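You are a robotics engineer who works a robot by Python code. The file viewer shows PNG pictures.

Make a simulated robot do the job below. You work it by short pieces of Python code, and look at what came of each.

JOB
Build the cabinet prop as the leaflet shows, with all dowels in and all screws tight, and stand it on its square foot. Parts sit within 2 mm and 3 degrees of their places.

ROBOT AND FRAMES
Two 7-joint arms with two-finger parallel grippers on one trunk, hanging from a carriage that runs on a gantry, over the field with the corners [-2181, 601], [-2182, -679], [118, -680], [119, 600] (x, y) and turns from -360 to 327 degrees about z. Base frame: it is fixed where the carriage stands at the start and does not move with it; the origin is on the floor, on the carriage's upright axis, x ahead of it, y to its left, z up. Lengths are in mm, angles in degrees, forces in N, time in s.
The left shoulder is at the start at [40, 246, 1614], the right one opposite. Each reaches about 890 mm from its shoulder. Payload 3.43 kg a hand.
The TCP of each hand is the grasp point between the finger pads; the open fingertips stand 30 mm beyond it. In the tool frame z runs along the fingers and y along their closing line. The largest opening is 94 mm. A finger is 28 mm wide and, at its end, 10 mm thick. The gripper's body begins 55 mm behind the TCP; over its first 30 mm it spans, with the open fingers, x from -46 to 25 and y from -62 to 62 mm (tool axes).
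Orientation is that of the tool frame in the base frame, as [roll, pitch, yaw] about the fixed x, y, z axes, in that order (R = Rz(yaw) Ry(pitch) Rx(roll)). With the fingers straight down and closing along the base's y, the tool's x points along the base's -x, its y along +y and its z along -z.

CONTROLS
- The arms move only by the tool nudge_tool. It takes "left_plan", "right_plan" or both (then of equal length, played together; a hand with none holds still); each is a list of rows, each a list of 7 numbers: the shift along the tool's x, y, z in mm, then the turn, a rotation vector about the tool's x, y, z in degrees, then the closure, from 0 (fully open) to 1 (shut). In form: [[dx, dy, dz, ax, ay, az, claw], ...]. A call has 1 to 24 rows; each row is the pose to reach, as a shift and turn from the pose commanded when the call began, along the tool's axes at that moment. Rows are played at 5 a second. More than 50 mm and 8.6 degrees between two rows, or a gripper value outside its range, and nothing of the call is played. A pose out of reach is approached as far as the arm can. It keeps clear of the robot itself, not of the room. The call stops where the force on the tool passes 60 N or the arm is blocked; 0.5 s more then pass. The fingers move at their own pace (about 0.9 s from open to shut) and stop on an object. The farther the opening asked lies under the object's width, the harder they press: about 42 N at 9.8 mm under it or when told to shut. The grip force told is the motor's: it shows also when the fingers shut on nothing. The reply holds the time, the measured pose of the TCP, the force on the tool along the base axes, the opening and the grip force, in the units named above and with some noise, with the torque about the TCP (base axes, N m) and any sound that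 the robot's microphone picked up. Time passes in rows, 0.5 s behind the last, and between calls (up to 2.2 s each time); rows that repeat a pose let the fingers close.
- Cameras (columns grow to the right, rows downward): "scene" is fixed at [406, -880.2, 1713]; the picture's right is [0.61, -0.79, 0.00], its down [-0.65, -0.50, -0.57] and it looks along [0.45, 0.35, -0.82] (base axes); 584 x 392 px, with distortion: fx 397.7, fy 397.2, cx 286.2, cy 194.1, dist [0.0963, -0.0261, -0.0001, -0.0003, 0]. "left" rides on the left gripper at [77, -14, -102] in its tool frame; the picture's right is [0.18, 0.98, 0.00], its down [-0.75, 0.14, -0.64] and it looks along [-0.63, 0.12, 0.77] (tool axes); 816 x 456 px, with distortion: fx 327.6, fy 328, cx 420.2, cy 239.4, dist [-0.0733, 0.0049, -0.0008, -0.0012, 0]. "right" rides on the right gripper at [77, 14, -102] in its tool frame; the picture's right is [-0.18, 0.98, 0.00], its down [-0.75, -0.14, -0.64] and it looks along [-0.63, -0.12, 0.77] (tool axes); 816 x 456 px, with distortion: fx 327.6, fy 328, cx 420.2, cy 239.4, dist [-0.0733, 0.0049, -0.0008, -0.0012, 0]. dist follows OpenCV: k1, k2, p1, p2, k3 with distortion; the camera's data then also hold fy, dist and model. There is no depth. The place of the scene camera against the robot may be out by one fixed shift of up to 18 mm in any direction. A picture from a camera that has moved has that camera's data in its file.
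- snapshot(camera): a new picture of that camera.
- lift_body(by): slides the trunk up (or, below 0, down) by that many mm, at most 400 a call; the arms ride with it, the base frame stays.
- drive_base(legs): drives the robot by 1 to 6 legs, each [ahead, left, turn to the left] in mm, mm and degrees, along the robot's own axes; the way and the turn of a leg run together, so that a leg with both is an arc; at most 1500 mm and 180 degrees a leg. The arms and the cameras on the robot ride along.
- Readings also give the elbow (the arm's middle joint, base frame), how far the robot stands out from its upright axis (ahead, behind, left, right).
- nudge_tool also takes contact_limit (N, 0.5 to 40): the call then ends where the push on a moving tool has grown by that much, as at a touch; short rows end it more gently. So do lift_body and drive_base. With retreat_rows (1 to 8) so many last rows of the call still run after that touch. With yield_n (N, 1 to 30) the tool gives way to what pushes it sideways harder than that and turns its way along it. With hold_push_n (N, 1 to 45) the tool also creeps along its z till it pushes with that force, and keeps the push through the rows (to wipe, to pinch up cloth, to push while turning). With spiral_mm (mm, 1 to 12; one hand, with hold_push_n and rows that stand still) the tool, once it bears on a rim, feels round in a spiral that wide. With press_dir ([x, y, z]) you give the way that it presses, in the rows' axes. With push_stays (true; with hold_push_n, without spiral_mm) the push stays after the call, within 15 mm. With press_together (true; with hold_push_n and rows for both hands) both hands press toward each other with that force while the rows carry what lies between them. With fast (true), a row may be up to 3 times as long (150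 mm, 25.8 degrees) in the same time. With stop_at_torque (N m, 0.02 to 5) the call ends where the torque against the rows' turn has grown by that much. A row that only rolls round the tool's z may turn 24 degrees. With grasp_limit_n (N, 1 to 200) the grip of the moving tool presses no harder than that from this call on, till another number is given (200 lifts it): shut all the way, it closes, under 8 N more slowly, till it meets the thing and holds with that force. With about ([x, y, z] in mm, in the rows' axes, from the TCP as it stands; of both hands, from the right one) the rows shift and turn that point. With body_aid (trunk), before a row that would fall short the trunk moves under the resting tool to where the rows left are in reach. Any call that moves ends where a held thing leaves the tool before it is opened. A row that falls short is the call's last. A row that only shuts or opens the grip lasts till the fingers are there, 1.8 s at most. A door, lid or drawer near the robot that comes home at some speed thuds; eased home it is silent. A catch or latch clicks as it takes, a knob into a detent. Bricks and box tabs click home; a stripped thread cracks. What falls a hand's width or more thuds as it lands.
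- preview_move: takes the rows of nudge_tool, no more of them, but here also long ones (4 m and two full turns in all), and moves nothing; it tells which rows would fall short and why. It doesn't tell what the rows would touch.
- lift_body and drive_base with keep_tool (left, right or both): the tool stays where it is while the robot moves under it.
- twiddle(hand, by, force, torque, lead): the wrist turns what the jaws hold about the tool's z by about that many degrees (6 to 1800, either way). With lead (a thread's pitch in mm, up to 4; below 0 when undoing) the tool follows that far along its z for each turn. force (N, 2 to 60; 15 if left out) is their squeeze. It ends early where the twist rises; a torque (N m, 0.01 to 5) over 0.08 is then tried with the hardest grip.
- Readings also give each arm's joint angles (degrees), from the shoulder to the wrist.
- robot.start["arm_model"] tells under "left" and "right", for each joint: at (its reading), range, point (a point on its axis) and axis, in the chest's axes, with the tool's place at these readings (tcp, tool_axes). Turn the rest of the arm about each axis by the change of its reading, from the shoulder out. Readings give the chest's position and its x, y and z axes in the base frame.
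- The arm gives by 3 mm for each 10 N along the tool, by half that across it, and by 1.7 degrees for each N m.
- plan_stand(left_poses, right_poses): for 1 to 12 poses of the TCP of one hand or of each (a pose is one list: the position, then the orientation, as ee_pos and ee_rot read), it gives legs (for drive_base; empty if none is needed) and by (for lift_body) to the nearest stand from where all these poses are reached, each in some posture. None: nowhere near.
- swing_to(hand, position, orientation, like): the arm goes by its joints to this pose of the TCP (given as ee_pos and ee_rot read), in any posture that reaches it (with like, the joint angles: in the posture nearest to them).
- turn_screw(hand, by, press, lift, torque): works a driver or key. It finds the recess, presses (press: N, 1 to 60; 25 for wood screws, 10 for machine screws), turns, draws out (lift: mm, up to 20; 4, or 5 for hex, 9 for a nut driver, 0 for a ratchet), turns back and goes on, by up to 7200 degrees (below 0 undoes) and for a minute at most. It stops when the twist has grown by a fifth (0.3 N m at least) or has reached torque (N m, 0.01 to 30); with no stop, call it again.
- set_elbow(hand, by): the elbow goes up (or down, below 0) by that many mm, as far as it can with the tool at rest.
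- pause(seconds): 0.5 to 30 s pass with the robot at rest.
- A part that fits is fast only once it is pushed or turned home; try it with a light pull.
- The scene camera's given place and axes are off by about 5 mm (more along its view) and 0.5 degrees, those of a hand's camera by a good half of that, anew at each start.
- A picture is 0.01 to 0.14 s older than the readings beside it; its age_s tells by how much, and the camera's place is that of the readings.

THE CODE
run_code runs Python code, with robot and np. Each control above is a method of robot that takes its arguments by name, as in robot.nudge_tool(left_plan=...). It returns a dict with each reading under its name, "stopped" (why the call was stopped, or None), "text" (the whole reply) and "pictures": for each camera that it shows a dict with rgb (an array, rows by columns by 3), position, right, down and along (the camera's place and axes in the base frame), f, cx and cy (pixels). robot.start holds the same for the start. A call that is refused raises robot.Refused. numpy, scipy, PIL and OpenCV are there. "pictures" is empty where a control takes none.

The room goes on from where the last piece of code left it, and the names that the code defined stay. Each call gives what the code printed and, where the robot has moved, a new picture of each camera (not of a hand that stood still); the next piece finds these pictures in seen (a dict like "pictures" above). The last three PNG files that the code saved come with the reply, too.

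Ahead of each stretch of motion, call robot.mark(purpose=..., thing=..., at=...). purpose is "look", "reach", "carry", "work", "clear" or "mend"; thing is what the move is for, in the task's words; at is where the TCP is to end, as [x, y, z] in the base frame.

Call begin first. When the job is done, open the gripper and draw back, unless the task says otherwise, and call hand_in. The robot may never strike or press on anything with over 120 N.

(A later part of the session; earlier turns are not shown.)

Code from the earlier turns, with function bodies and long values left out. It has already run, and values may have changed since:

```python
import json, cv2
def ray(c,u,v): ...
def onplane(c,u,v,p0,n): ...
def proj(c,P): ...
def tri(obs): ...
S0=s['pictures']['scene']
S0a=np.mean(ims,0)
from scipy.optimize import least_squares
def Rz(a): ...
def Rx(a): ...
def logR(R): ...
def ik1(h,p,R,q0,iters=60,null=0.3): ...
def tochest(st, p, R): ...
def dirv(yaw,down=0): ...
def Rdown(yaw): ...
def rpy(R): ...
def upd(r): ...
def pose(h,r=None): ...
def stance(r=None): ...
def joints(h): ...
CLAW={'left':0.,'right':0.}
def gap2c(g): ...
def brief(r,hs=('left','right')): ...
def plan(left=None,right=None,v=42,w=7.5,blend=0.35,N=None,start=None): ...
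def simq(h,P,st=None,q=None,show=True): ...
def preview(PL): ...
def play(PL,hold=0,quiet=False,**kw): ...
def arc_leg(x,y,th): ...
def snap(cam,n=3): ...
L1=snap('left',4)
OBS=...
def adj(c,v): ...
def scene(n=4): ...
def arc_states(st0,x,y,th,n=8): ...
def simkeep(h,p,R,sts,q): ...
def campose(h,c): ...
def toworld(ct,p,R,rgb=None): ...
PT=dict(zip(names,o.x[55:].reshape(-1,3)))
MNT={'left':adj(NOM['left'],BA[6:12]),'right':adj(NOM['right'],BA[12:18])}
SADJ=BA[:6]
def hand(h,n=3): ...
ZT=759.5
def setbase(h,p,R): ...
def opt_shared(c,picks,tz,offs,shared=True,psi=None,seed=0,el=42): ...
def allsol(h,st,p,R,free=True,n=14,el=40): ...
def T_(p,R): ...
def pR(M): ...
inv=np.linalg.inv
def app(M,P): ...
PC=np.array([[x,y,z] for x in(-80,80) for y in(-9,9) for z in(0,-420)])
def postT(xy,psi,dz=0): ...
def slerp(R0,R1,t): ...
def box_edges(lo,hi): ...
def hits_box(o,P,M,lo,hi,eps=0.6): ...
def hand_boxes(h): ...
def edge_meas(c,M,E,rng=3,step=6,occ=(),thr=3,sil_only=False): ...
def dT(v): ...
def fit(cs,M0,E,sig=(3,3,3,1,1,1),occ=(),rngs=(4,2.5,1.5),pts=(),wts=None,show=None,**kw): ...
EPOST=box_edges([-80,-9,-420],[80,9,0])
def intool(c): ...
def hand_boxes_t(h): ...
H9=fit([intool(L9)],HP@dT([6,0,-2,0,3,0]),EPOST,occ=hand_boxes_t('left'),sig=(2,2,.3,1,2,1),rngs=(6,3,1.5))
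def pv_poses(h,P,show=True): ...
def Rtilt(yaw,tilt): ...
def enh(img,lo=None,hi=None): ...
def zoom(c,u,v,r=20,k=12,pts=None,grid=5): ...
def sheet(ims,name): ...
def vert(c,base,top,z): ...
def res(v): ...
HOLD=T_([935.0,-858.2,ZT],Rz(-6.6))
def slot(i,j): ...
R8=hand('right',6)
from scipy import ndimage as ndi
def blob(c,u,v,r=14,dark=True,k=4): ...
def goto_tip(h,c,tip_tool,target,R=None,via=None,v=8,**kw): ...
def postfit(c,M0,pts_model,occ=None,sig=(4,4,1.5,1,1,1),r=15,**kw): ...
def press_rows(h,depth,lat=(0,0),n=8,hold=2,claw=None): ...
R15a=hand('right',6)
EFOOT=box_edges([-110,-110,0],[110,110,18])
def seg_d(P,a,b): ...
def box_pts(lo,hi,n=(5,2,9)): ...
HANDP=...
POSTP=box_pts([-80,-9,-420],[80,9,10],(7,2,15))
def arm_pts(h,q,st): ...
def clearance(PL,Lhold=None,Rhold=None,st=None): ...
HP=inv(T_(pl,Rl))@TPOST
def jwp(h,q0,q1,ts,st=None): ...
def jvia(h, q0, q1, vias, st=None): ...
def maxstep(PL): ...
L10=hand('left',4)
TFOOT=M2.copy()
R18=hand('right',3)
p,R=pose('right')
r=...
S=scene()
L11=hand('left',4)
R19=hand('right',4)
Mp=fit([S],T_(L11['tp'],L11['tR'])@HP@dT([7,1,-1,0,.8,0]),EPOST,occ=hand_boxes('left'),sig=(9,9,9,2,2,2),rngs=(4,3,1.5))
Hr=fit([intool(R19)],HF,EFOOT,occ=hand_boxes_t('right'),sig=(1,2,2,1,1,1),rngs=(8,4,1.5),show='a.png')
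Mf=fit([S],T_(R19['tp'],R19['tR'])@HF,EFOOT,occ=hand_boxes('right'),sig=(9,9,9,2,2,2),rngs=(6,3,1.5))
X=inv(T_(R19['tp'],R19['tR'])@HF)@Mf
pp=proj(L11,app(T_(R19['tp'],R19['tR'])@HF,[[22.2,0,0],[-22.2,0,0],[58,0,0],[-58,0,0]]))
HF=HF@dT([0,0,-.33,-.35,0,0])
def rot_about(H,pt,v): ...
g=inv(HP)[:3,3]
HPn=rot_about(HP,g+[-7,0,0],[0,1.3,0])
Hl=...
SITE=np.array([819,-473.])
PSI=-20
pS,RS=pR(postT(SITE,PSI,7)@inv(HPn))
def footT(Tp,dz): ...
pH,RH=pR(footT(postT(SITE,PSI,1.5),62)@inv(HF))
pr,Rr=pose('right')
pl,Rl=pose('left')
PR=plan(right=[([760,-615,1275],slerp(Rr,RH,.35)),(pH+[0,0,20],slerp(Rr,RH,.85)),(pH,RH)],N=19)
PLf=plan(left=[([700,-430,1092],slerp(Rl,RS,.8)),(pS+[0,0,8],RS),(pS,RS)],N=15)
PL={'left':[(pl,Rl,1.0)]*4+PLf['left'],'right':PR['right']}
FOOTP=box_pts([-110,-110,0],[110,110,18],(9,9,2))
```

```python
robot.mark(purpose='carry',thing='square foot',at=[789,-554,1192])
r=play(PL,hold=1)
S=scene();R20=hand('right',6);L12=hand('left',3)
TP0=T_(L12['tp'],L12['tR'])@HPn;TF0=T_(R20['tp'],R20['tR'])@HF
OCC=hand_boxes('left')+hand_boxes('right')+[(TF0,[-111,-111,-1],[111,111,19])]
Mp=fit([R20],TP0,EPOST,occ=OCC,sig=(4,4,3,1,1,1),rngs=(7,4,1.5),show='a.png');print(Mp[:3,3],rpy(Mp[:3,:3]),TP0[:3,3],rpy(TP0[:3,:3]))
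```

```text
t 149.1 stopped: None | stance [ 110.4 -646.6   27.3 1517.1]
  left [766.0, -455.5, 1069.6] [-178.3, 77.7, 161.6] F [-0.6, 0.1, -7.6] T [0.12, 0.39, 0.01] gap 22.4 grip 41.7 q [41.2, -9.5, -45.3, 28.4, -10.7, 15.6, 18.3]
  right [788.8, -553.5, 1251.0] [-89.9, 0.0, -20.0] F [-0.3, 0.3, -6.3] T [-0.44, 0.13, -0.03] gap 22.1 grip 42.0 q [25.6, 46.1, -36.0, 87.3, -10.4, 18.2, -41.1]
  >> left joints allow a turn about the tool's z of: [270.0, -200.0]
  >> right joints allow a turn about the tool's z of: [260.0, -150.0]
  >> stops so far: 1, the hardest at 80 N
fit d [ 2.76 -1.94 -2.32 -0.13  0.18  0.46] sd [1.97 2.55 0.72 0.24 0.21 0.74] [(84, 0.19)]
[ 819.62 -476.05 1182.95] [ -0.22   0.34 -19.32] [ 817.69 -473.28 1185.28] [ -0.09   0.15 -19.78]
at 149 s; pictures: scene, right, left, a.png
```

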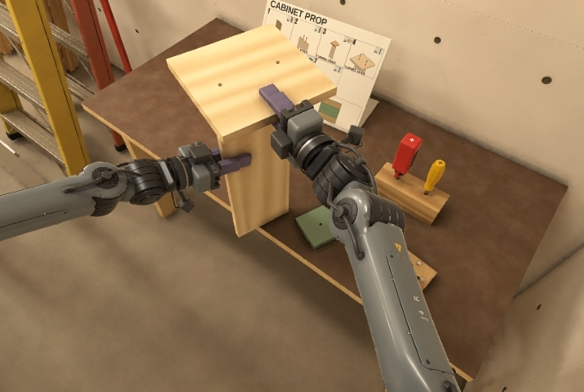

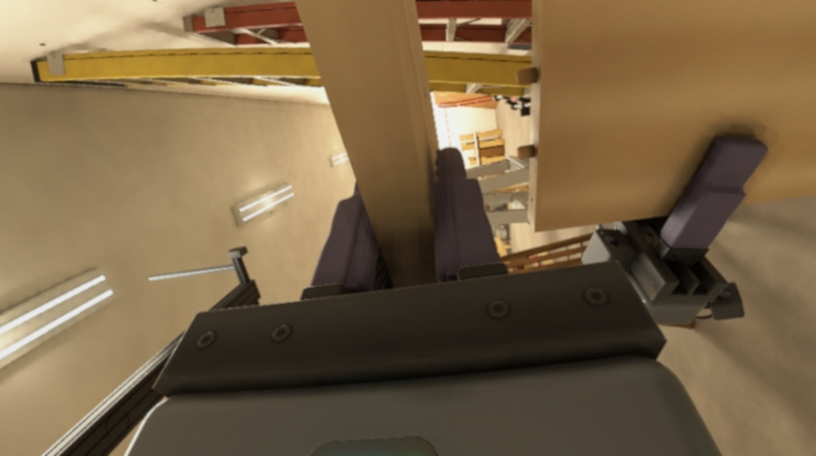

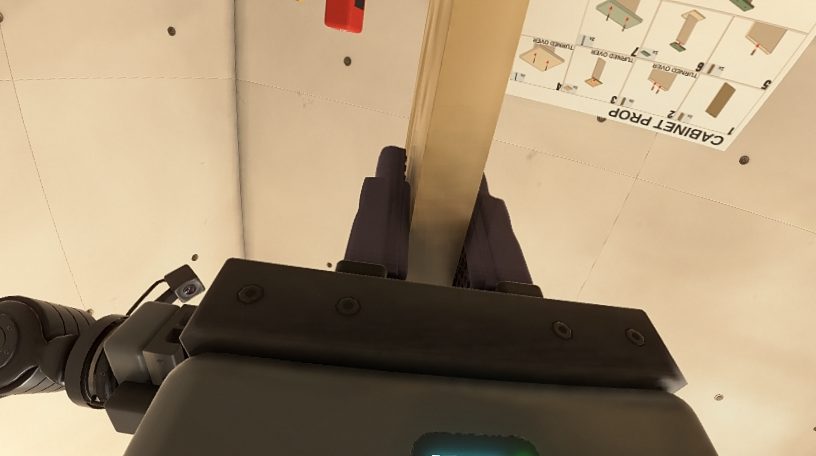

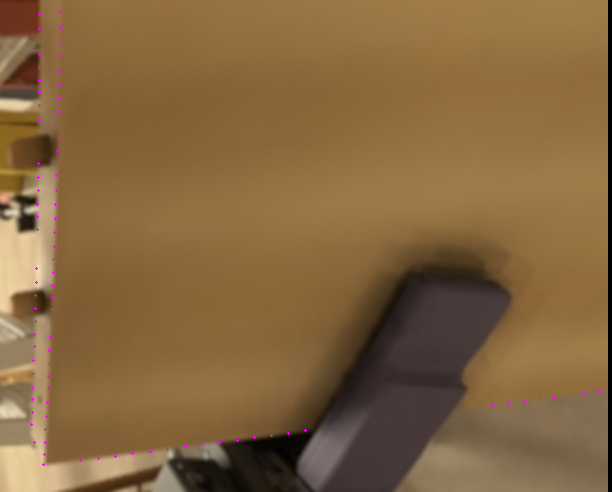

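```python
robot.mark(purpose='carry',thing='post',at=[766,-455,1064])
p,R=pose('left');r=play(plan(left=[(p-[0,0,11],R)],v=1.3),contact_limit=6)
S=scene();R21=hand('right',8)
pp=proj(R21,app(Mp@dT([0,0,-2.5,0,0,0]),[[22.2,0,10],[-22.2,0,10],[-58,0,0],[-80,-9,0],[-80,9,0]]));print(pp)
sheet([zoom(R21,*pp[0],16,11,pts=pp),zoom(R21,*pp[1],16,11,pts=pp),zoom(R21,535,215,22,8,pts=pp)],'a.png')
```

```text
t 150.8 stopped: stopped in row 6 (left hand): the force on the tool changed by as much as was asked; the commanded pose now lies on the row's line, as far along as the tool got | stance [ 110.7 -646.6   27.3 1517.1]
  left [768.1, -456.4, 1068.3] [-178.4, 77.9, 161.4] F [0.3, -0.1, -4.4] T [0.09, 0.28, -0.02] gap 22.4 grip 41.9 q [42.0, -10.3, -45.4, 25.9, -10.5, 17.2, 18.3]
  >> left joints allow a turn about the tool's z of: [260.0, -190.0]
  >> stops so far: 1, the hardest at 80 N
  >> stopped in row 6 (left hand): the force on the tool changed by as much as was asked; the commanded pose now lies on the row's line, as far along as the tool got
[[520.93  74.12]
 [520.55 151.52]
 [534.82 198.76]
 [536.8  232.55]
 [530.26 217.27]]
at 151 s; pictures: scene, a.png
```

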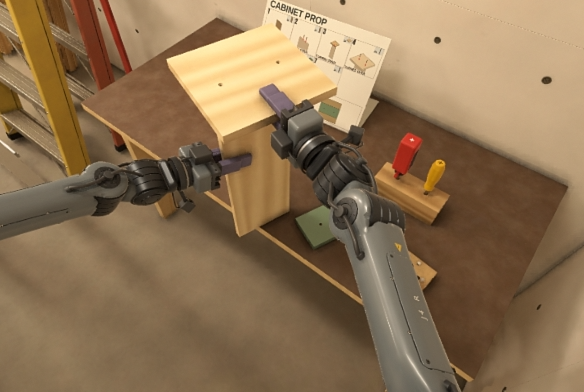

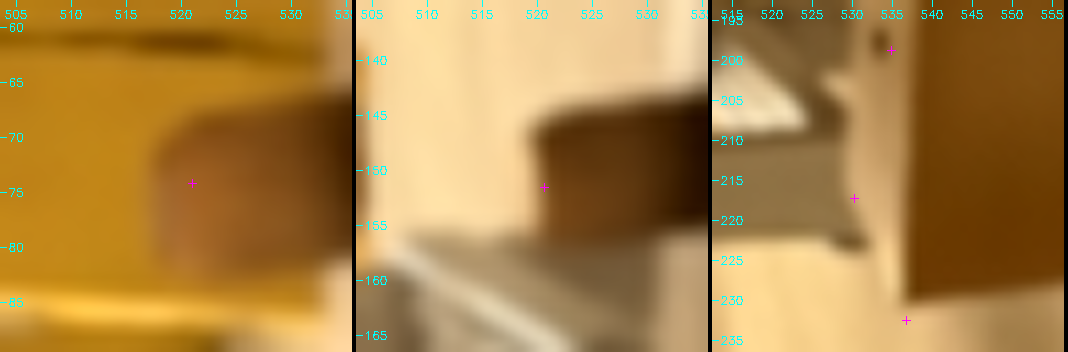

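```python
Sraw=snap('scene',8);TF0=T_(R21['tp'],R21['tR'])@HF
OCC=hand_boxes('left')+hand_boxes('right')
EH=box_edges([-30,-60.2,0],[30,60.2,36.2]);S0raw=dict(S0,rgb=S0a)
ETAB=[(np.array([799.5,-1000,ZT]),np.array([799.5,-560,ZT]),np.array([0,0,1.]),np.array([-1.,0,0]))]
v=SADJ.copy()
Mtmp=fit([adj(Sraw,v)],TF0,EFOOT,occ=OCC,sig=(9,9,.1,.3,.3,.3),rngs=(6,3,1.5))
mF=edge_meas(adj(Sraw,v),Mtmp,EFOOT,1.5,occ=OCC)
hb=[blob(Sraw,*proj(adj(Sraw,v),app(Mtmp,[u,0,18]))[0],5)[0] for u in(58,-58)];print(hb,proj(adj(Sraw,v),app(Mtmp,[[58,0,18],[-58,0,18]])))
Mh=fit([adj(S0raw,v)],HOLD,EH,sig=(9,9,.1,.3,.3,.3),rngs=(4,2,1.5));mH=edge_meas(adj(S0raw,v),Mh,EH,1.5,step=4)
def res(v):
    c=adj(Sraw,v);e=[]
    for ms,M,w in((mF,TF0,.5),(mH,HOLD,.4)):
        X=np.array([m[0] for m in ms]);U=np.array([m[1] for m in ms]);Nn=np.array([m[2] for m in ms]);e+=list(w*((proj(c,app(M,X))-U)*Nn).sum(1))
    for n in OBS:
        for cc,u,w in OBS[n]:
            if cc is S0 and n[0] in'fpg': e+=list(0.5*(proj(c,PT[n])[0]-[u,w]))
    return np.r_[e,v[:3]/12,v[3:]/.5]
o=least_squares(res,v,loss='soft_l1',f_scale=.4);print(SADJ,o.x,np.abs(o.fun).max());SADJ=o.x;S=adj(Sraw,SADJ)
Mf=fit([S],TF0,EFOOT,occ=OCC,sig=(9,9,.1,.3,.3,.3));
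TP0=T_(*pose('left'))@HPn;print('left hand',TP0[:3,3],rpy(TP0[:3,:3]))
O2=OCC+[(TF0,[-112,-112,-1],[112,112,19])]
pts=[(R21,[22.2,0,6.8],(526,74.6)),(R21,[-22.2,0,6.5],(526,150.1)),(R21,[-58,0,0],(533.6,197.8)),(R21,[-80,-9,0],(536.7,230.2))]
Mr=fit([R21],TP0@dT([0,0,-2,0,0,0]),EPOST,occ=O2,sig=(4,4,3,.3,.3,.5),rngs=(3,2,1.5),pts=pts);print('right cam',Mr[:3,3],rpy(Mr[:3,:3]))
Ms=fit([S],Mr,EPOST,occ=O2,sig=(6,6,.2,.3,.3,.5),rngs=(3,2,1.5),show='a.png');print('scene',Ms[:3,3],rpy(Ms[:3,:3]))
```

```text
fit d [ 4.44 -2.13 -0.03 -0.14  0.39  0.17] sd [0.21 0.25 0.1  0.1  0.15 0.13] [(72, 0.14)]
[array([277.37,  61.76]), array([219.69,  84.27])] [[278.21  61.36]
 [220.01  83.97]]
fit d [ 1.44  2.87 -0.    0.05  0.02  0.13] sd [0.41 0.33 0.1  0.28 0.29 0.26] [(38, 0.17)]
[ 5.14 -2.83  0.59  0.02  0.04  0.69] [-4.99  2.33  3.75 -0.29 -0.25  0.4 ] 0.8049910383970648
fit d [ 0.04 -0.15 -0.   -0.02  0.06 -0.01] sd [0.16 0.25 0.1  0.1  0.13 0.11] [(80, 0.07)]
left hand [ 818.89 -474.04 1183.97] [ -0.12  -0.02 -19.92]
fit d [-0.3   2.35 -1.7  -0.06  0.13  0.7 ] sd [0.37 0.86 0.25 0.15 0.11 0.37] [(78, 0.21)]
right cam [ 819.41 -471.74 1180.26] [ -0.18   0.12 -19.22]
fit d [ 0.89 -2.55  0.   -0.07 -0.06 -0.3 ] sd [0.83 2.   0.2  0.27 0.14 0.36] [(34, 0.08)]
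scene [ 819.42 -474.44 1180.27] [ -0.24   0.05 -19.52]
at 151 s; pictures: a.png
```

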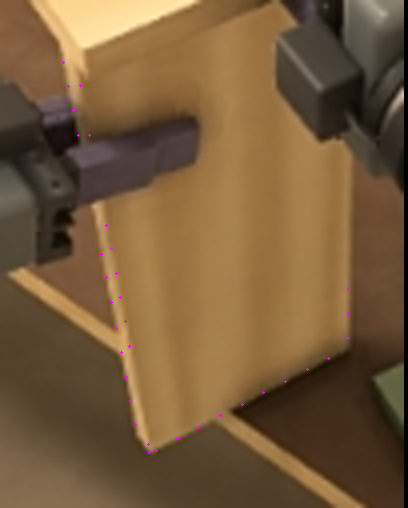

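```python
TPOST=T_([819.2,-473.3,1180.7],Rz(-19.7)@Rx(-.15));print(rpy(TF0[:3,:3]),TF0[:3,3])
pH,RH=pR(footT(TPOST,12.5)@inv(HF))
robot.mark(purpose='carry',thing='square foot',at=list(pH-[0,0,10]))
setbase('right',R21['tp'],R21['tR'])
r=play(plan(right=[(pH+[0,0,15],RH),(pH,RH)],v=10),hold=1)
R22=hand('right',8);TF0=T_(R22['tp'],R22['tR'])@HF;X=inv(TPOST)@TF0;print(X[:3,3],rpy(X[:3,:3]))
pp=proj(R22,app(TPOST,[[22.2,0,10],[22.2,0,0],[-22.2,0,10]]));pf=proj(R22,app(TF0,[[22.2,0,0]]));print(pp,pf)
sheet([zoom(R22,*pp[0],24,12,pts=np.vstack([pp,pf]))],'a.png')
```

```text
[ -0.02  -0.22 -19.96] [ 820.43 -472.22 1242.05]
t 152.4 stopped: None | stance [ 110.6 -646.6   27.3 1517.1]
  right [789.8, -554.1, 1202.7] [-90.0, 0.1, -20.1] F [0.0, 0.7, -5.9] T [-0.47, 0.18, -0.01] gap 22.1 grip 42.0 q [24.6, 43.1, -38.1, 80.8, -8.7, 22.8, -44.6]
  >> right joints allow a turn about the tool's z of: [270.0, -180.0]
  >> stops so far: 1, the hardest at 80 N
[ 0.6   0.26 13.53] [ 0.01  0.02 -0.27]
[[430.69  90.23]
 [448.78  86.88]
 [442.31 162.68]] [[424.16  90.23]]
at 152 s; pictures: scene, right, a.png
```

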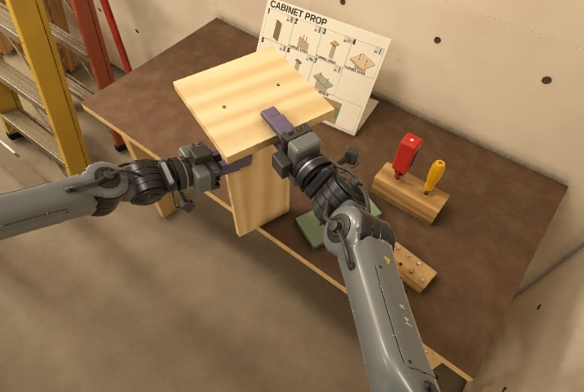

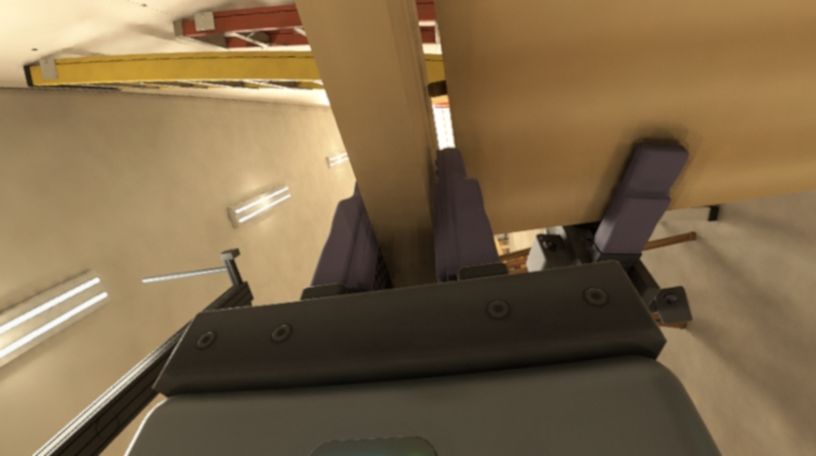

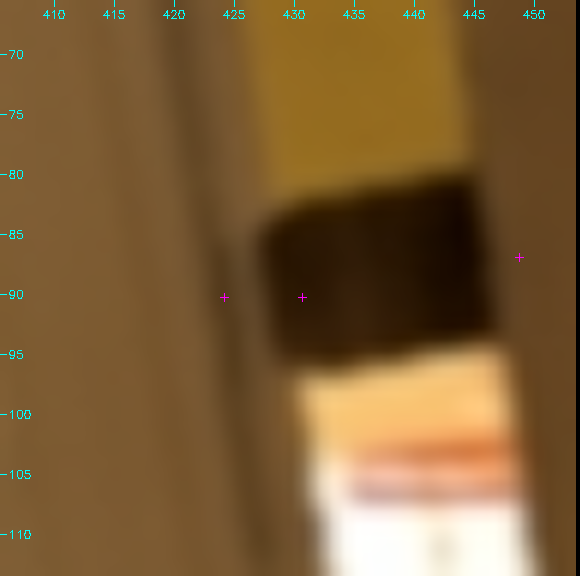

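```python
robot.mark(purpose='work',thing='square foot',at=list(pH-[0,0,12]))
p,R=pose('right');dn=list(map(float,R.T@[0,0,-1]));d=R.T@(TPOST[:3,:3]@[-0.4,-0.2,0]);print(dn)
r=upd(robot.nudge_tool(right_plan=[[*map(float,d),0,0,0,1.0]]*4,hold_push_n=14,spiral_mm=3.5,press_dir=dn));brief(r)
R23=hand('right',6);TF1=T_(R23['tp'],R23['tR'])@HF;X=inv(TPOST)@TF1;print(X[:3,3],rpy(X[:3,:3]))
sheet([zoom(R23,425,70,60,6,grid=10)],'a.png')
```

```text
[0.001745328365898302, 0.9999984769132877, -1.1102230246251565e-16]
t 169.6 stopped: None | stance [ 111.1 -646.5   27.3 1517.1]
  left [767.1, -453.7, 1067.2] [-178.5, 78.4, 161.3] F [3.7, 1.9, -8.0] T [0.03, -0.02, -0.14] gap 22.4 grip 41.5 q [42.2, -10.3, -45.4, 25.2, -10.6, 18.1, 18.3]
  right [789.3, -552.6, 1195.9] [-89.5, 0.0, -20.4] F [-1.8, -3.4, 2.6] T [-0.09, 0.02, 0.33] gap 22.1 grip 42.3 q [24.1, 42.2, -38.2, 79.7, -7.9, 23.7, -45.3]
  >> right joints allow a turn about the tool's z of: [270.0, -180.0]
  >> the right tool went since the first touch: [-0.5, 1.0, -0.9]
  >> stops so far: 1, the hardest at 80 N
[0.72 1.48 7.22] [ 0.55 -0.03 -0.57]
at 170 s; pictures: scene, right, a.png
```

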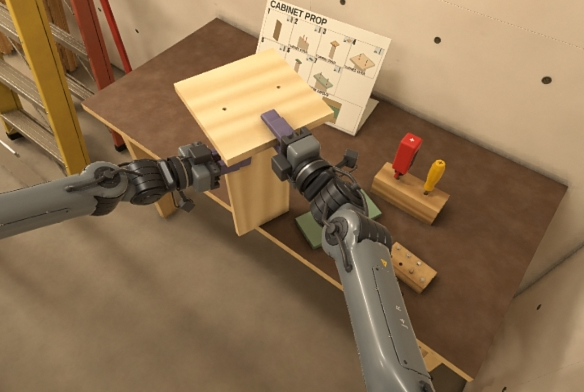

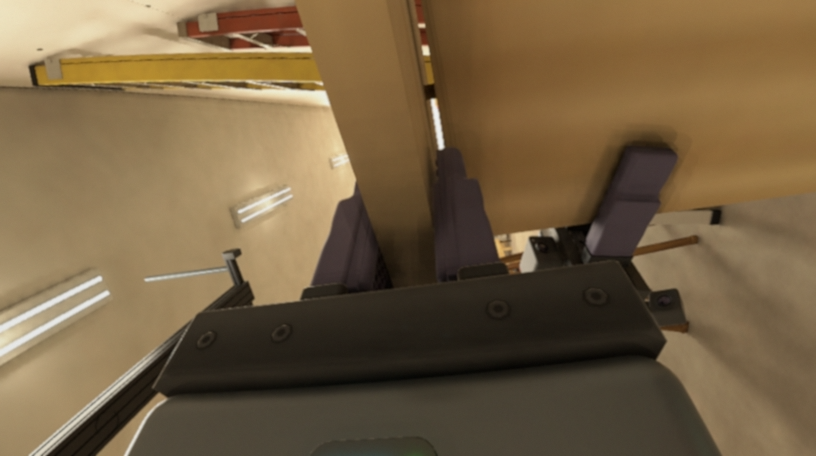

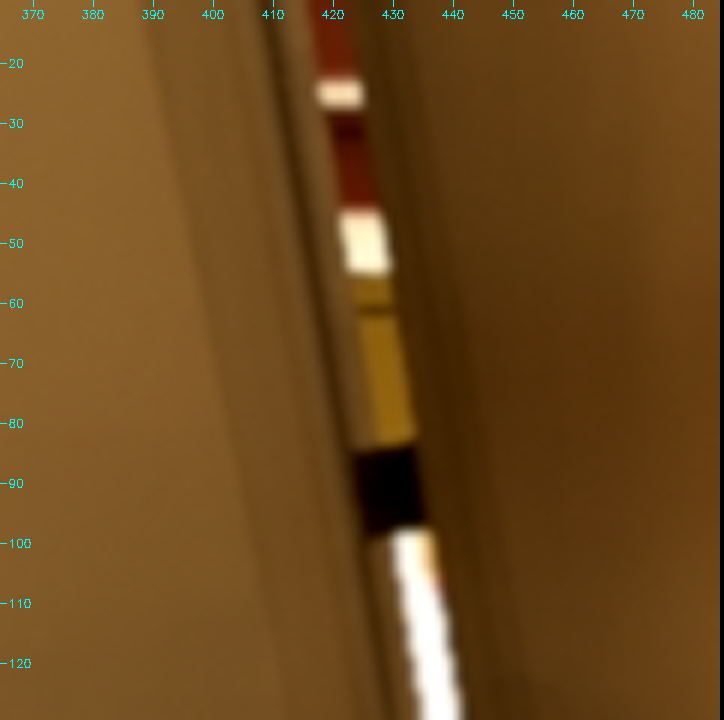

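```python
p,R=pose('right');q0=joints('right');Rpz=Rdown(-28)
pE=np.array([819.5,-473,1206+31+8.]);q1,e=ik1('right',*tochest(stance(),pE,Rpz),[60,-5,-8,45,17,-105,48],null=0.05);print(q1.round(),e)
pb=p-R[:,2]*80;qb,e=ik1('right',*tochest(stance(),pb,R),q0,null=0)
J=jvia('right',qb,q1,[(.15,pb+[0,-8,50]),(.45,[780,-590,1290]),(.75,[808,-510,1278])]);print([j[0].round() for j in J])
CLAW['right']=gap2c(46)
PL=plan(right=[(pb,R),(*J[0],gap2c(40)),(*J[1],gap2c(20)),(*J[2],gap2c(8)),(pE,Rpz,gap2c(6))],v=26,w=8,blend=0.25)
PL['right']=[(p,R,gap2c(46))]+PL['right'];maxstep(PL);simq('right',PL['right']);pv=preview(PL)
def dist_box(P,M,lo,hi):
    Q=app(inv(M),P);return np.linalg.norm(np.maximum(np.maximum(np.array(lo)-Q,Q-np.array(hi)),0),axis=1).min()
def hand_pts(g): return np.vstack([box_pts([-14,g/2,-55],[14,g/2+12,31],(2,2,8)),box_pts([-14,-g/2-12,-55],[14,-g/2,31],(2,2,8)),HANDP[24:]])
print([round(dist_box(app(T_(pp,RR),hand_pts(94*(1-cc))),TF1,[-110,-110,0],[110,110,18])) for pp,RR,cc in PL['right']])
```

```text
[  63.   -6.   -7.   39.   16. -102.   48.] 0.003944561484371834
[array([ 761., -636., 1245.]), array([ 780., -590., 1290.]), array([ 808., -510., 1278.])]
{'right': (np.float64(25.6), np.float64(7.9), 31)}
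right rows 31 err 0.0 min margins [ 72.  16. 109.  32.  58.  13. 127.] end q [  64.   -7.   -9.   36.   26. -102.   40.]
preview: right hand would fall short: row 23, 24 (row 23: the arm is stretched; short by 4.0 mm and 102.0 degrees; another posture of the arm reaches the last pose; with body_aid the robot looks for a place from which the rows are in reach)
[14, 14, 14, 14, 24, 29, 30, 29, 29, 32, 37, 44, 50, 52, 47, 48, 53, 48, 38, 36, 43, 38, 34, 29, 24, 20, 16, 13, 10, 9, 8]
at 170 s; pictures: scene
```

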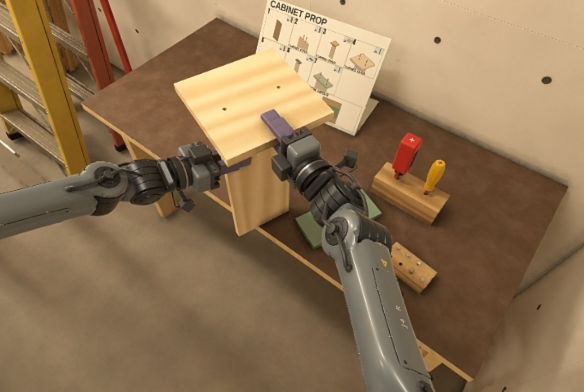

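```python
def torows(base,P):
    p0,R0=base;out=[];last=np.zeros(3)
    for p,R,c in P:
        v=np.degrees(logR(R0.T@R));n=np.linalg.norm(v)
        if n>1e-6:
            v2=v*(n-360)/n
            if np.linalg.norm(v2-last)<np.linalg.norm(v-last): v=v2
        last=v;out.append([*map(float,R0.T@(p-p0)),*map(float,v),float(np.clip(c,0,1))])
    return out
pv=preview(PL)
if 'every row' in pv['text']:
    robot.mark(purpose='work',thing='square foot',at=[819.5,-473,1230])
    r=play(PL,hold=1);brief(r,('left',))
```

```text
preview: every row is in reach
t 177.7 stopped: None | stance [ 110.9 -646.5   27.3 1517.1]
  right [820.4, -473.4, 1241.1] [-179.6, 0.2, 151.7] F [-0.2, -0.9, -0.4] T [0.01, 0.0, 0.02] gap 6.8 grip 0.1 q [64.5, -6.7, -9.0, 35.0, 25.7, -101.0, 40.4]
  >> right joints allow a turn about the tool's z of: [150.0, -50.0]
  >> stops so far: 1, the hardest at 80 N
t 177.7 stopped: None | stance [ 110.9 -646.5   27.3 1517.1]
  left [767.8, -455.5, 1068.7] [-179.8, 78.4, 160.1] F [0.8, 0.4, -6.6] T [0.14, -0.04, -0.02] gap 22.4 grip 41.9 q [41.8, -10.3, -45.4, 25.9, -10.2, 17.6, 18.0]
  >> right joints allow a turn about the tool's z of: [150.0, -50.0]
  >> stops so far: 1, the hardest at 80 N
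at 178 s; pictures: scene, right
```

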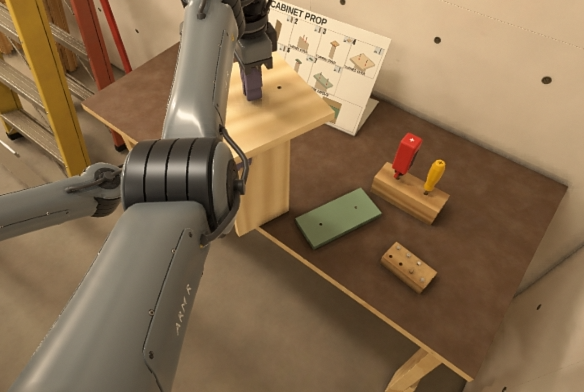

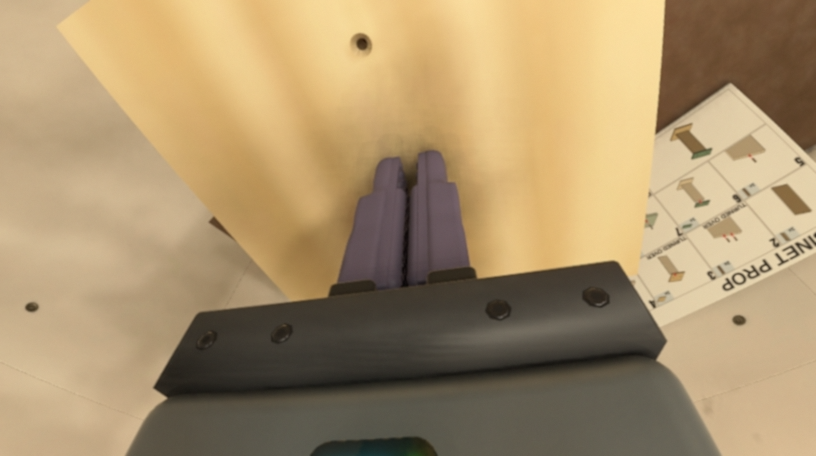

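```python
R24=hand('right',4)
TF=fit([R24],footT(TPOST,6.5),EFOOT,occ=hand_boxes('right'),sig=(4,4,2,1.5,1.5,1),rngs=(8,4,1.5));print(TF[:3,3],rpy(TF[:3,:3]),proj(R24,app(TF,[-58,0,18])))
off=(TF[:3,3]-R24['tp'])[:2];print(off)
if np.linalg.norm(off)<5:
    r=upd(robot.nudge_tool(right_plan=press_rows('right',0,off-dirv(32)[:2]*5,n=7,hold=11),hold_push_n=45));brief(r)
    R25=hand('right',4);S=scene()
    sheet([zoom(S,262,140,30,10)],'a.png')
```

```text
fit d [ 1.03 -0.48 -0.51  0.36 -0.14 -0.25] sd [0.45 1.39 0.64 1.25 0.07 0.06] [(78, 0.07)]
[ 820.01 -474.08 1186.69] [  0.21  -0.14 -19.95] [[360.6   45.55]]
[-0.38 -1.33]
t 181.7 stopped: None | stance [ 111.2 -646.3   27.3 1516.9]
  left [767.8, -454.0, 1068.4] [-178.3, 78.3, 161.5] F [-5.0, 1.1, -6.9] T [0.02, 0.07, -0.01] gap 22.4 grip 42.6 q [41.5, -10.0, -45.3, 26.4, -10.4, 17.5, 18.2]
  right [819.7, -470.9, 1228.2] [179.6, 0.2, 151.6] F [-4.7, 1.6, 43.6] T [-0.06, 0.3, -0.06] gap 6.8 grip 0.0 q [63.0, -6.9, -8.1, 35.6, 25.9, -99.4, 40.1]
  >> right joints allow a turn about the tool's z of: [150.0, -270.0]
  >> stops so far: 1, the hardest at 80 N
at 182 s; pictures: scene, right, a.png
```

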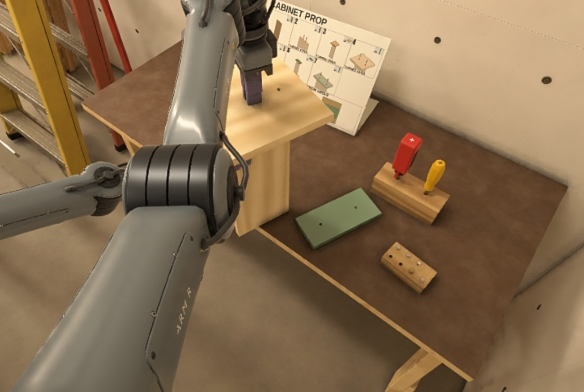

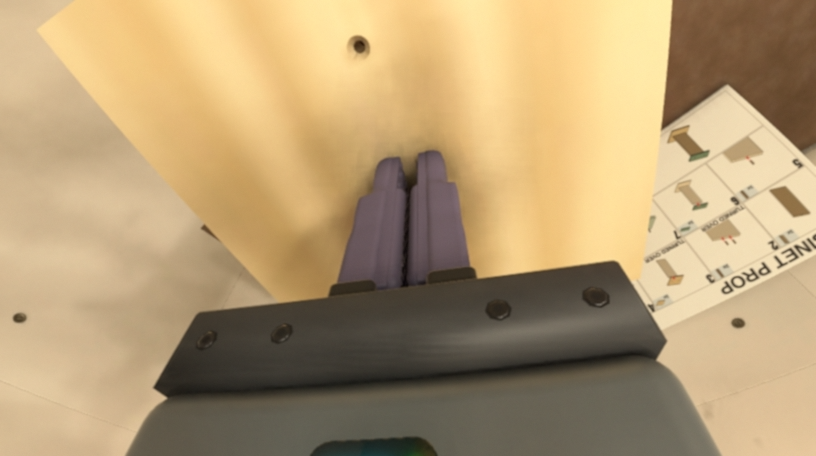

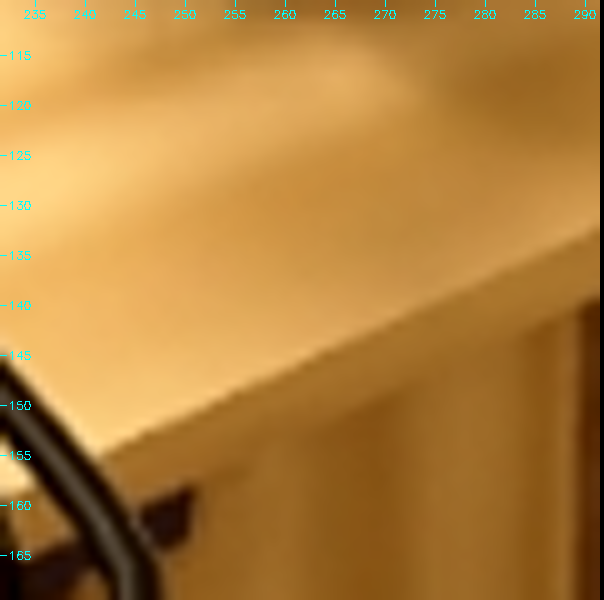

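```python
L1c=toworld(MNT['left'],*campose('left',L1),L1['rgb']);S0c=adj(S0raw,SADJ)
views=[R8,R15a,L1c,L10,L11,S0c]
print(tri([(R8,556,240),(R15a,585,236.5),(S0c,411.5,139)]))
sheet([zoom(R15a,572,205,48,5,grid=10),zoom(L1c,92,115,58,5,grid=10),zoom(L11,352,48,46,5,grid=10)],'a.png')
```

```text
(array([1117.1 , -709.45,  996.23]), [np.float64(0.3636413342436016), np.float64(0.2723585613707382), np.float64(0.5347697865195014)])
at 182 s; pictures: a.png
```

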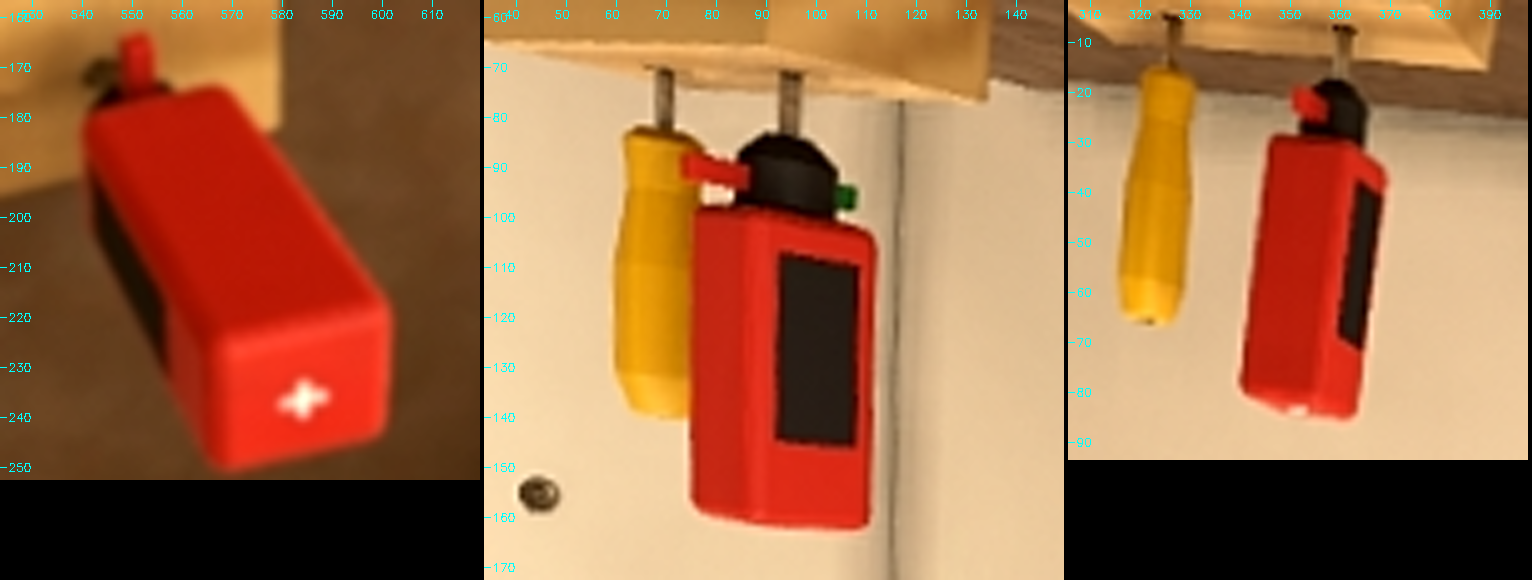

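```python
# silhouette fit of a rounded box
def redmask(c):
    a=np.asarray(c['rgb'],float);return (a[...,0]-1.6*a[...,1]-25)
def rbox_pts(W,D,H,r):
    dirs=np.array([[np.cos(a)*np.cos(b),np.sin(a)*np.cos(b),np.sin(b)] for a in np.radians(np.arange(0,360,30)) for b in np.radians([-90,-45,0,45,90])])
    C=np.array([[x*(W/2-r),y*(D/2-r),z] for x in(-1,1) for y in(-1,1) for z in(-r,-H+r)]);return C,dirs*r
def body_contour(c,seed):
    a=np.asarray(c['rgb'],float);k=4;u,v=seed;x0,y0=max(int(u-70),0),max(int(v-70),0)
    sub=cv2.resize(a[y0:int(v+70),x0:int(u+70)],None,fx=k,fy=k,interpolation=cv2.INTER_CUBIC)
    red=(sub[...,0]>2.3*sub[...,1])&(sub[...,0]>90);red=ndi.binary_opening(red,iterations=1)
    lab,n=ndi.label(red);m=lab==np.argmax(np.bincount(lab.ravel())[1:])+1;yy,xx=np.nonzero(m);return np.c_[(xx+.5)/k-.5+x0,(yy+.5)/k-.5+y0]
M0=T_([1117,-709.5,996],np.eye(3));DV=[R8,R15a,L1c,L10,L11,S0c];SUP=[]
for c in DV:
    P=body_contour(c,proj(c,app(M0,[0,0,-50]))[0]);ax=proj(c,app(M0,[0,0,0]))[0]-proj(c,app(M0,[0,0,-100]))[0];a0=np.arctan2(ax[1],ax[0])
    an=a0+np.radians(np.arange(-90,91,10));U=np.c_[np.cos(an),np.sin(an)];SUP.append((U,(P@U.T).max(0)))
def res(v):
    M=M0@dT(v[:6]);C,Dd=rbox_pts(*v[6:10]);X=app(M,(C[:,None]+Dd[None]).reshape(-1,3));e=[]
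    for c,(U,h) in zip(DV,SUP): e+=list((proj(c,X)@U.T).max(0)-h)
    for c,uv in((R8,(556,240)),(R15a,(584.3,236.3)),(S0c,(411.5,139))): e+=list(2*(proj(c,app(M,[0,0,0]))[0]-uv))
    for c,uv in((L1c,(95,83)),(L11,(360,17))): 
        ln=proj(c,app(M,[[0,0,-120],[0,0,-150]]));d=ln[1]-ln[0];e+=[2*np.cross(d/np.linalg.norm(d),np.array(uv)-ln[0])]
    return np.r_[e,(v[8]-105)/3,(v[9]-4)/1]
o=least_squares(res,[0,0,0,0,0,0,46,36,105,4],loss='soft_l1',f_scale=.5);print(o.x,np.median(np.abs(o.fun)));TDR=M0@dT(o.x[:6]);print(TDR[:3,3],rpy(TDR[:3,:3]))
def along(c,uv,M):
    oo,d=ray(c,*uv);a=M[:3,3];n=M[:3,2];t=np.linalg.lstsq(np.c_[n,-d],oo-a,rcond=None)[0];return t[0]
print('body end',along(L1c,(94,99),TDR),'bar',along(L1c,(94,93.5),TDR),'nose',along(L1c,(95,83),TDR),'rack top',along(L1c,(95,71.5),TDR),'panel',along(L1c,(94,107.5),TDR),along(L1c,(94,145),TDR))
print('bar ends',onplane(L1c,73.3,89.5,TDR[:3,3],TDR[:3,1])-TDR[:3,3],onplane(L1c,108,96.5,TDR[:3,3],TDR[:3,1])-TDR[:3,3])
```

```text
[ 10.41   3.19 -11.03  -1.59  -1.62  -0.54  37.99  41.55 105.04   4.6 ] 0.3263587210677059
[1127.41 -706.31  984.97] [-1.58 -1.63 -0.52]
body end -108.03226711853169 bar -117.37192935603557 nose -135.4489538054985 rack top -154.78281530584536 panel -93.53446132249348 -28.565832009907524
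bar ends [ -29.3    -2.94 -117.15] [  25.62   -3.47 -116.9 ]
at 182 s; pictures: none, as the robot has not moved
```

```python
stD=(113,-595,48,1200);AL=50
RD=Rtilt(0,AL);PV=np.array([0,0,-9.]);GD=app(TDR,[0,0,-44])[0]-RD@PV;print(GD)
pl,Rl=pose('left')
q=simkeep('left',pl,Rl,[(111,-646,27.3,z) for z in(1450,1380,1300,1200)]+arc_states((111,-646,27.3,1200),*stD[:3]),joints('left'))
K=np.array([915,-745,985.])
qk,e=ik1('right',*tochest((111,-646,27.3,1200),K,RD),[20,15,10,80,0,-70,10],null=.1);print(qk.round(),e)
q=simkeep('right',K,RD,arc_states((111,-646,27.3,1200),*stD[:3]),qk)
for p,R in [(GD-RD[:,2]*90,RD),(GD,RD),(GD+[0,0,80],RD),([950,-800,890],Rtilt(0,85)),([950,-800,890],Rtilt(0,35))]:
    q,e=ik1('right',*tochest(stD,np.array(p,float),R),q,null=.1);print(q.round(),round(e,1))
```

```text
[1135.54 -707.53  935.22]
keep left err 0.0 min margins [ 96.   6.  65.  49.  57.  87. 100.] end q [ 74. -17. -82.  57. -12.  -9.  72.] max x 114
[ 29.  19.   3.  93.   6. -76.  15.] 4.56895751917689e-05
keep right err 0.0 min margins [ 82.  38.  97.  35.  78.  34. 158.] end q [ 16.  15.  50. 109.  -4. -81.  -0.] max x 114
[ 33.  32.  34.  72.  -1. -67.   5.] 0.0
[ 48.  39.  26.  38.   0. -46.   4.] 0.0
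[ 51.  40.  24.  45.   0. -56.   3.] 0.0
[  2.  10.  55.  92.  -8. -15.   6.] 0.0
[ 18.  23.  58.  87. -27. -81.  14.] 0.0
at 182 s; pictures: none, as the robot has not moved
```

```python
stD=(113,-620,47,1182);AL=54;RD=Rtilt(0,AL);GD=app(TDR,[0,0,-44])[0]-RD@PV
pr,Rr=pose('right');pc=pr+[0,0,-25]-np.r_[dirv(32)[:2]*5,0];q0=joints('right')
K=np.array([925,-750,1310.]);q1,e=ik1('right',*tochest(stance(),K,RD),[25,19,3,93,6,-72,15],null=.1);print(q1.round())
J=jvia('right',q0,q1,[(.3,[850,-530,1280]),(.65,[895,-650,1305])])
setbase('right',pc,Rr)
PL=plan(right=[(pr+[0,0,30],Rr),(*J[0],gap2c(25)),(*J[1],gap2c(50)),(K,RD,gap2c(66))],v=30);maxstep(PL);simq('right',PL['right']);pv=preview(PL)
print([round(dist_box(app(T_(pp,RR),hand_pts(94*(1-cc))),footT(TPOST,0),[-110,-110,0],[110,110,18])) for pp,RR,cc in PL['right']])
if 'every row' in pv['text']:
    robot.mark(purpose='reach',thing='electric driver',at=list(GD))
    r=play(PL);r=upd(robot.lift_body(by=-335,keep_tool='left'));brief(r)
```

```text
[ 29.  20.   3.  92.   7. -72.  15.]
{'right': (np.float64(29.7), np.float64(7.4), 15)}
right rows 15 err 0.0 min margins [ 96.  16. 135.  34.  51.  12. 132.] end q [ 30.  16.   4.  92.  16. -71.   3.]
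preview: every row is in reach
[0, 4, 27, 33, 36, 40, 45, 50, 58, 75, 87, 98, 113, 129, 134]
t 185.7 stopped: None | stance [ 110.3 -646.9   27.3 1517.7]
  right [925.3, -753.0, 1310.7] [-178.6, 53.3, -179.1] F [0.4, 0.8, 0.0] T [0.0, 0.0, 0.02] gap 65.7 grip 0.0 q [29.6, 17.9, 3.6, 91.8, 13.6, -72.3, 6.4]
  >> right joints allow a turn about the tool's z of: [250.0, -290.0]
  >> stops so far: 1, the hardest at 80 N
t 191.1 stopped: None | stance [ 110.2 -646.7   27.3 1184. ]
  left [766.4, -455.1, 1069.1] [-179.0, 76.8, 160.8] F [-1.5, 1.9, -5.2] T [0.24, 0.45, 0.01] gap 22.4 grip 41.8 q [48.1, -0.3, -33.6, 80.8, -32.1, -32.4, 39.5]
  right [924.8, -752.6, 976.3] [-178.6, 53.3, -179.2] F [-0.3, -0.4, 0.2] T [0.01, 0.02, 0.0] gap 65.7 grip 0.1 q [29.7, 17.8, 3.8, 91.7, 13.7, -72.2, 6.2]
  >> stops so far: 1, the hardest at 80 N
at 191 s; pictures: scene, right
```

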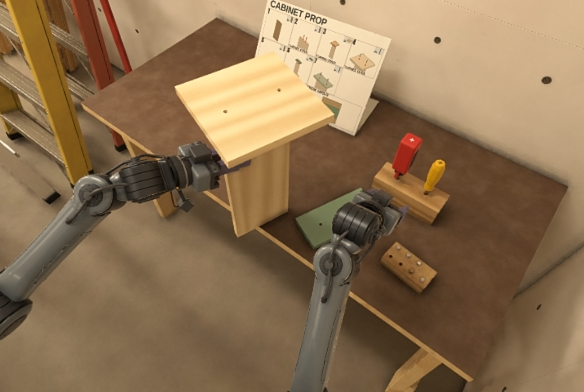

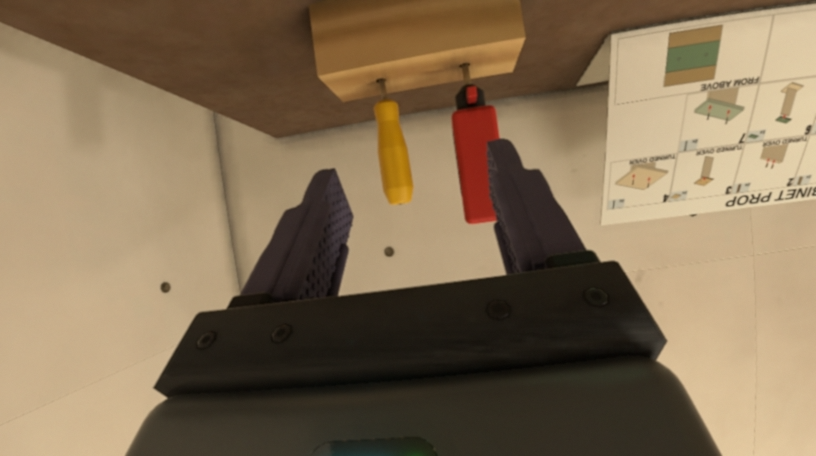

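```python
R26=hand('right',4)
r=upd(robot.drive_base(legs=[arc_leg(*stD[:3])],keep_tool='both'));brief(r)
if not r['stopped']:
    PL=plan(right=[(GD-np.array([95,0,-35]),RD)],v=24);pv=preview(PL)
    if 'every row' in pv['text']:
        r=play(PL,hold=1);R27=hand('right',6);S=scene()
```

```text
t 194.9 stopped: None | stance [ 113.2 -620.5   47.3 1182.6]
  left [767.2, -456.8, 1068.7] [-179.7, 77.5, 160.2] F [-2.3, 1.5, -1.8] T [0.11, 0.0, 0.07] gap 22.4 grip 41.8 q [55.6, -23.6, -43.5, 56.6, -28.9, -21.9, 32.3]
  right [926.4, -754.3, 975.7] [-179.0, 53.4, -179.3] F [-0.5, 0.4, -0.6] T [0.04, 0.0, -0.01] gap 65.7 grip 0.0 q [15.1, 16.2, 42.7, 108.1, 5.4, -76.7, -3.6]
  >> stops so far: 1, the hardest at 80 N
preview: every row is in reach
t 196.8 stopped: None | stance [ 113.4 -620.7   47.3 1182.6]
  right [1038.8, -707.1, 971.4] [-179.8, 53.9, -180.0] F [-0.4, -0.1, -0.2] T [-0.01, -0.03, 0.02] gap 65.7 grip 0.1 q [29.6, 26.4, 31.3, 79.8, 8.2, -64.8, 0.2]
  >> right joints allow a turn about the tool's z of: [330.0, -280.0]
  >> stops so far: 1, the hardest at 80 N
at 197 s; pictures: scene, right
```

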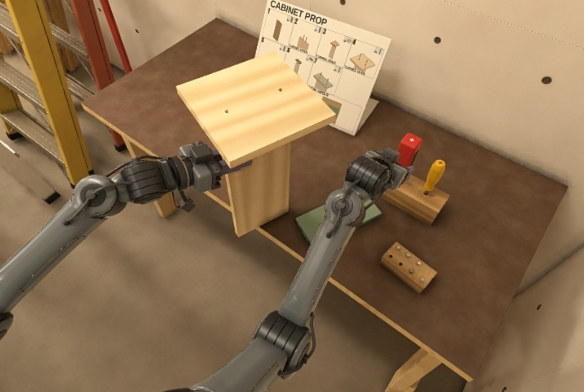

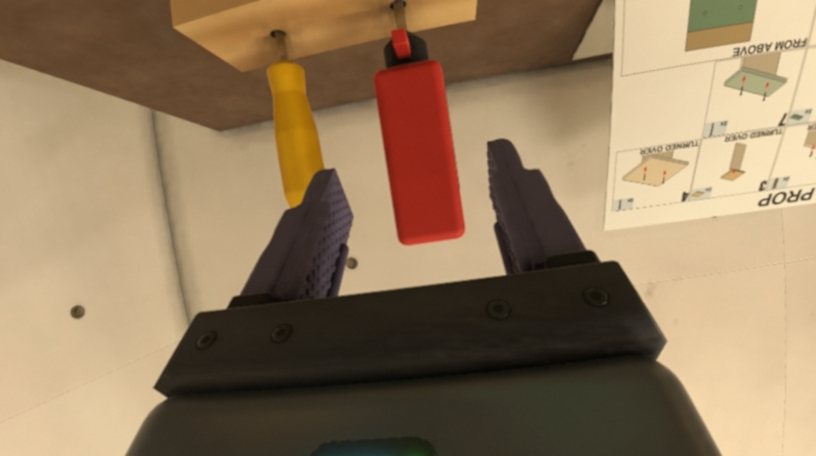

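```python
def body_contour(c,seed,r=130):
    a=np.asarray(c['rgb'],float);k=4;u,v=seed;x0,y0=max(int(u-r),0),max(int(v-r),0)
    sub=cv2.resize(a[y0:int(v+r),x0:int(u+r)],None,fx=k,fy=k,interpolation=cv2.INTER_CUBIC)
    sc_=sub[...,0]-sub[...,1];red=(sub[...,0]>2.0*sub[...,1])&(sub[...,0]>70);lev=np.median(sc_[ndi.binary_erosion(red,iterations=6)])
    ring=ndi.binary_dilation(red,iterations=10)&~ndi.binary_dilation(red,iterations=6);red=ndi.binary_dilation(red,iterations=5)&(sc_>(lev+np.median(sc_[ring]))/2)
    lab,n=ndi.label(red);m=lab==np.argmax(np.bincount(lab.ravel())[1:])+1;yy,xx=np.nonzero(m);return np.c_[(xx+.5)/k-.5+x0,(yy+.5)/k-.5+y0]
def support(c,M,angs,r=130):
    P=body_contour(c,proj(c,app(M,[0,0,-50]))[0],r);ax=proj(c,app(M,[0,0,0]))[0]-proj(c,app(M,[0,0,-100]))[0];an=np.arctan2(ax[1],ax[0])+np.radians(angs);U=np.c_[np.cos(an),np.sin(an)];return U,(P@U.T).max(0)
M0=TDR.copy();DV=[R8,R15a,L1c,L10,L11,S0c,R27];A1=np.arange(-90,91,10)
SUP=[support(c,M0,A1,70) for c in DV[:-1]]+[support(R27,M0,np.arange(-130,131,10))]
def res(v):
    M=M0@dT(v[:6]);C,Dd=rbox_pts(*v[6:10]);X=app(M,(C[:,None]+Dd[None]).reshape(-1,3));e=[]
    for c,(U,h) in zip(DV,SUP): e+=list(((proj(c,X)@U.T).max(0)-h)*(1 if c is R27 else .6))
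    for c,uv in((R8,(556,240)),(R15a,(584.3,236.3)),(S0c,(411.5,139))): e+=list(1.5*(proj(c,app(M,[0,0,0]))[0]-uv))
    for c,uv in((L1c,(95,83)),(L11,(360,17)),(R27,(400,18)),(R26,(466,75))): 
        ln=proj(c,app(M,[[0,0,-120],[0,0,-150]]));d=ln[1]-ln[0];d/=np.linalg.norm(d);w=np.array(uv)-ln[0];e+=[2*(d[0]*w[1]-d[1]*w[0])]
    return np.r_[e,(v[9]-4)/1]
o=least_squares(res,[0,0,0,0,0,0,40,40,108,4],loss='soft_l1',f_scale=.5);print(o.x,np.median(np.abs(o.fun)));TDR=M0@dT(o.x[:6]);print(TDR[:3,3],rpy(TDR[:3,:3]));DDIM=o.x[6:10]
print('hole',tri([(R27,398.5,5),(R26,464.5,66.5),(L1c,95,71.5),(L11,360.5,7.5)]),app(TDR,[0,0,-155]))
C,Dd=rbox_pts(*DDIM)
def outline(c,M):
    P=proj(c,app(M,(C[:,None]+Dd[None]).reshape(-1,3)));return P[cv2.convexHull(P.astype(np.float32),returnPoints=False).ravel()]
sheet([zoom(R27,420,128,128,2,pts=outline(R27,TDR),grid=50),zoom(L1c,92,115,58,4,pts=outline(L1c,TDR),grid=10),zoom(S0c,408,155,28,8,pts=outline(S0c,TDR),grid=10)],'a.png')
```

```text
[ -0.88  -0.23   1.31   1.09   0.16   0.22  39.54  41.17 107.93   5.08] 0.22861233994485702
[1126.48 -706.49  986.26] [-0.49 -1.46 -0.3 ]
hole (array([1129.44, -708.73,  831.21]), [np.float64(1.4316248650934253), np.float64(0.5412769602107895), np.float64(0.8410959760348723), np.float64(1.6042971980440883)]) [[1130.43 -707.84  831.32]]
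at 197 s; pictures: a.png
```

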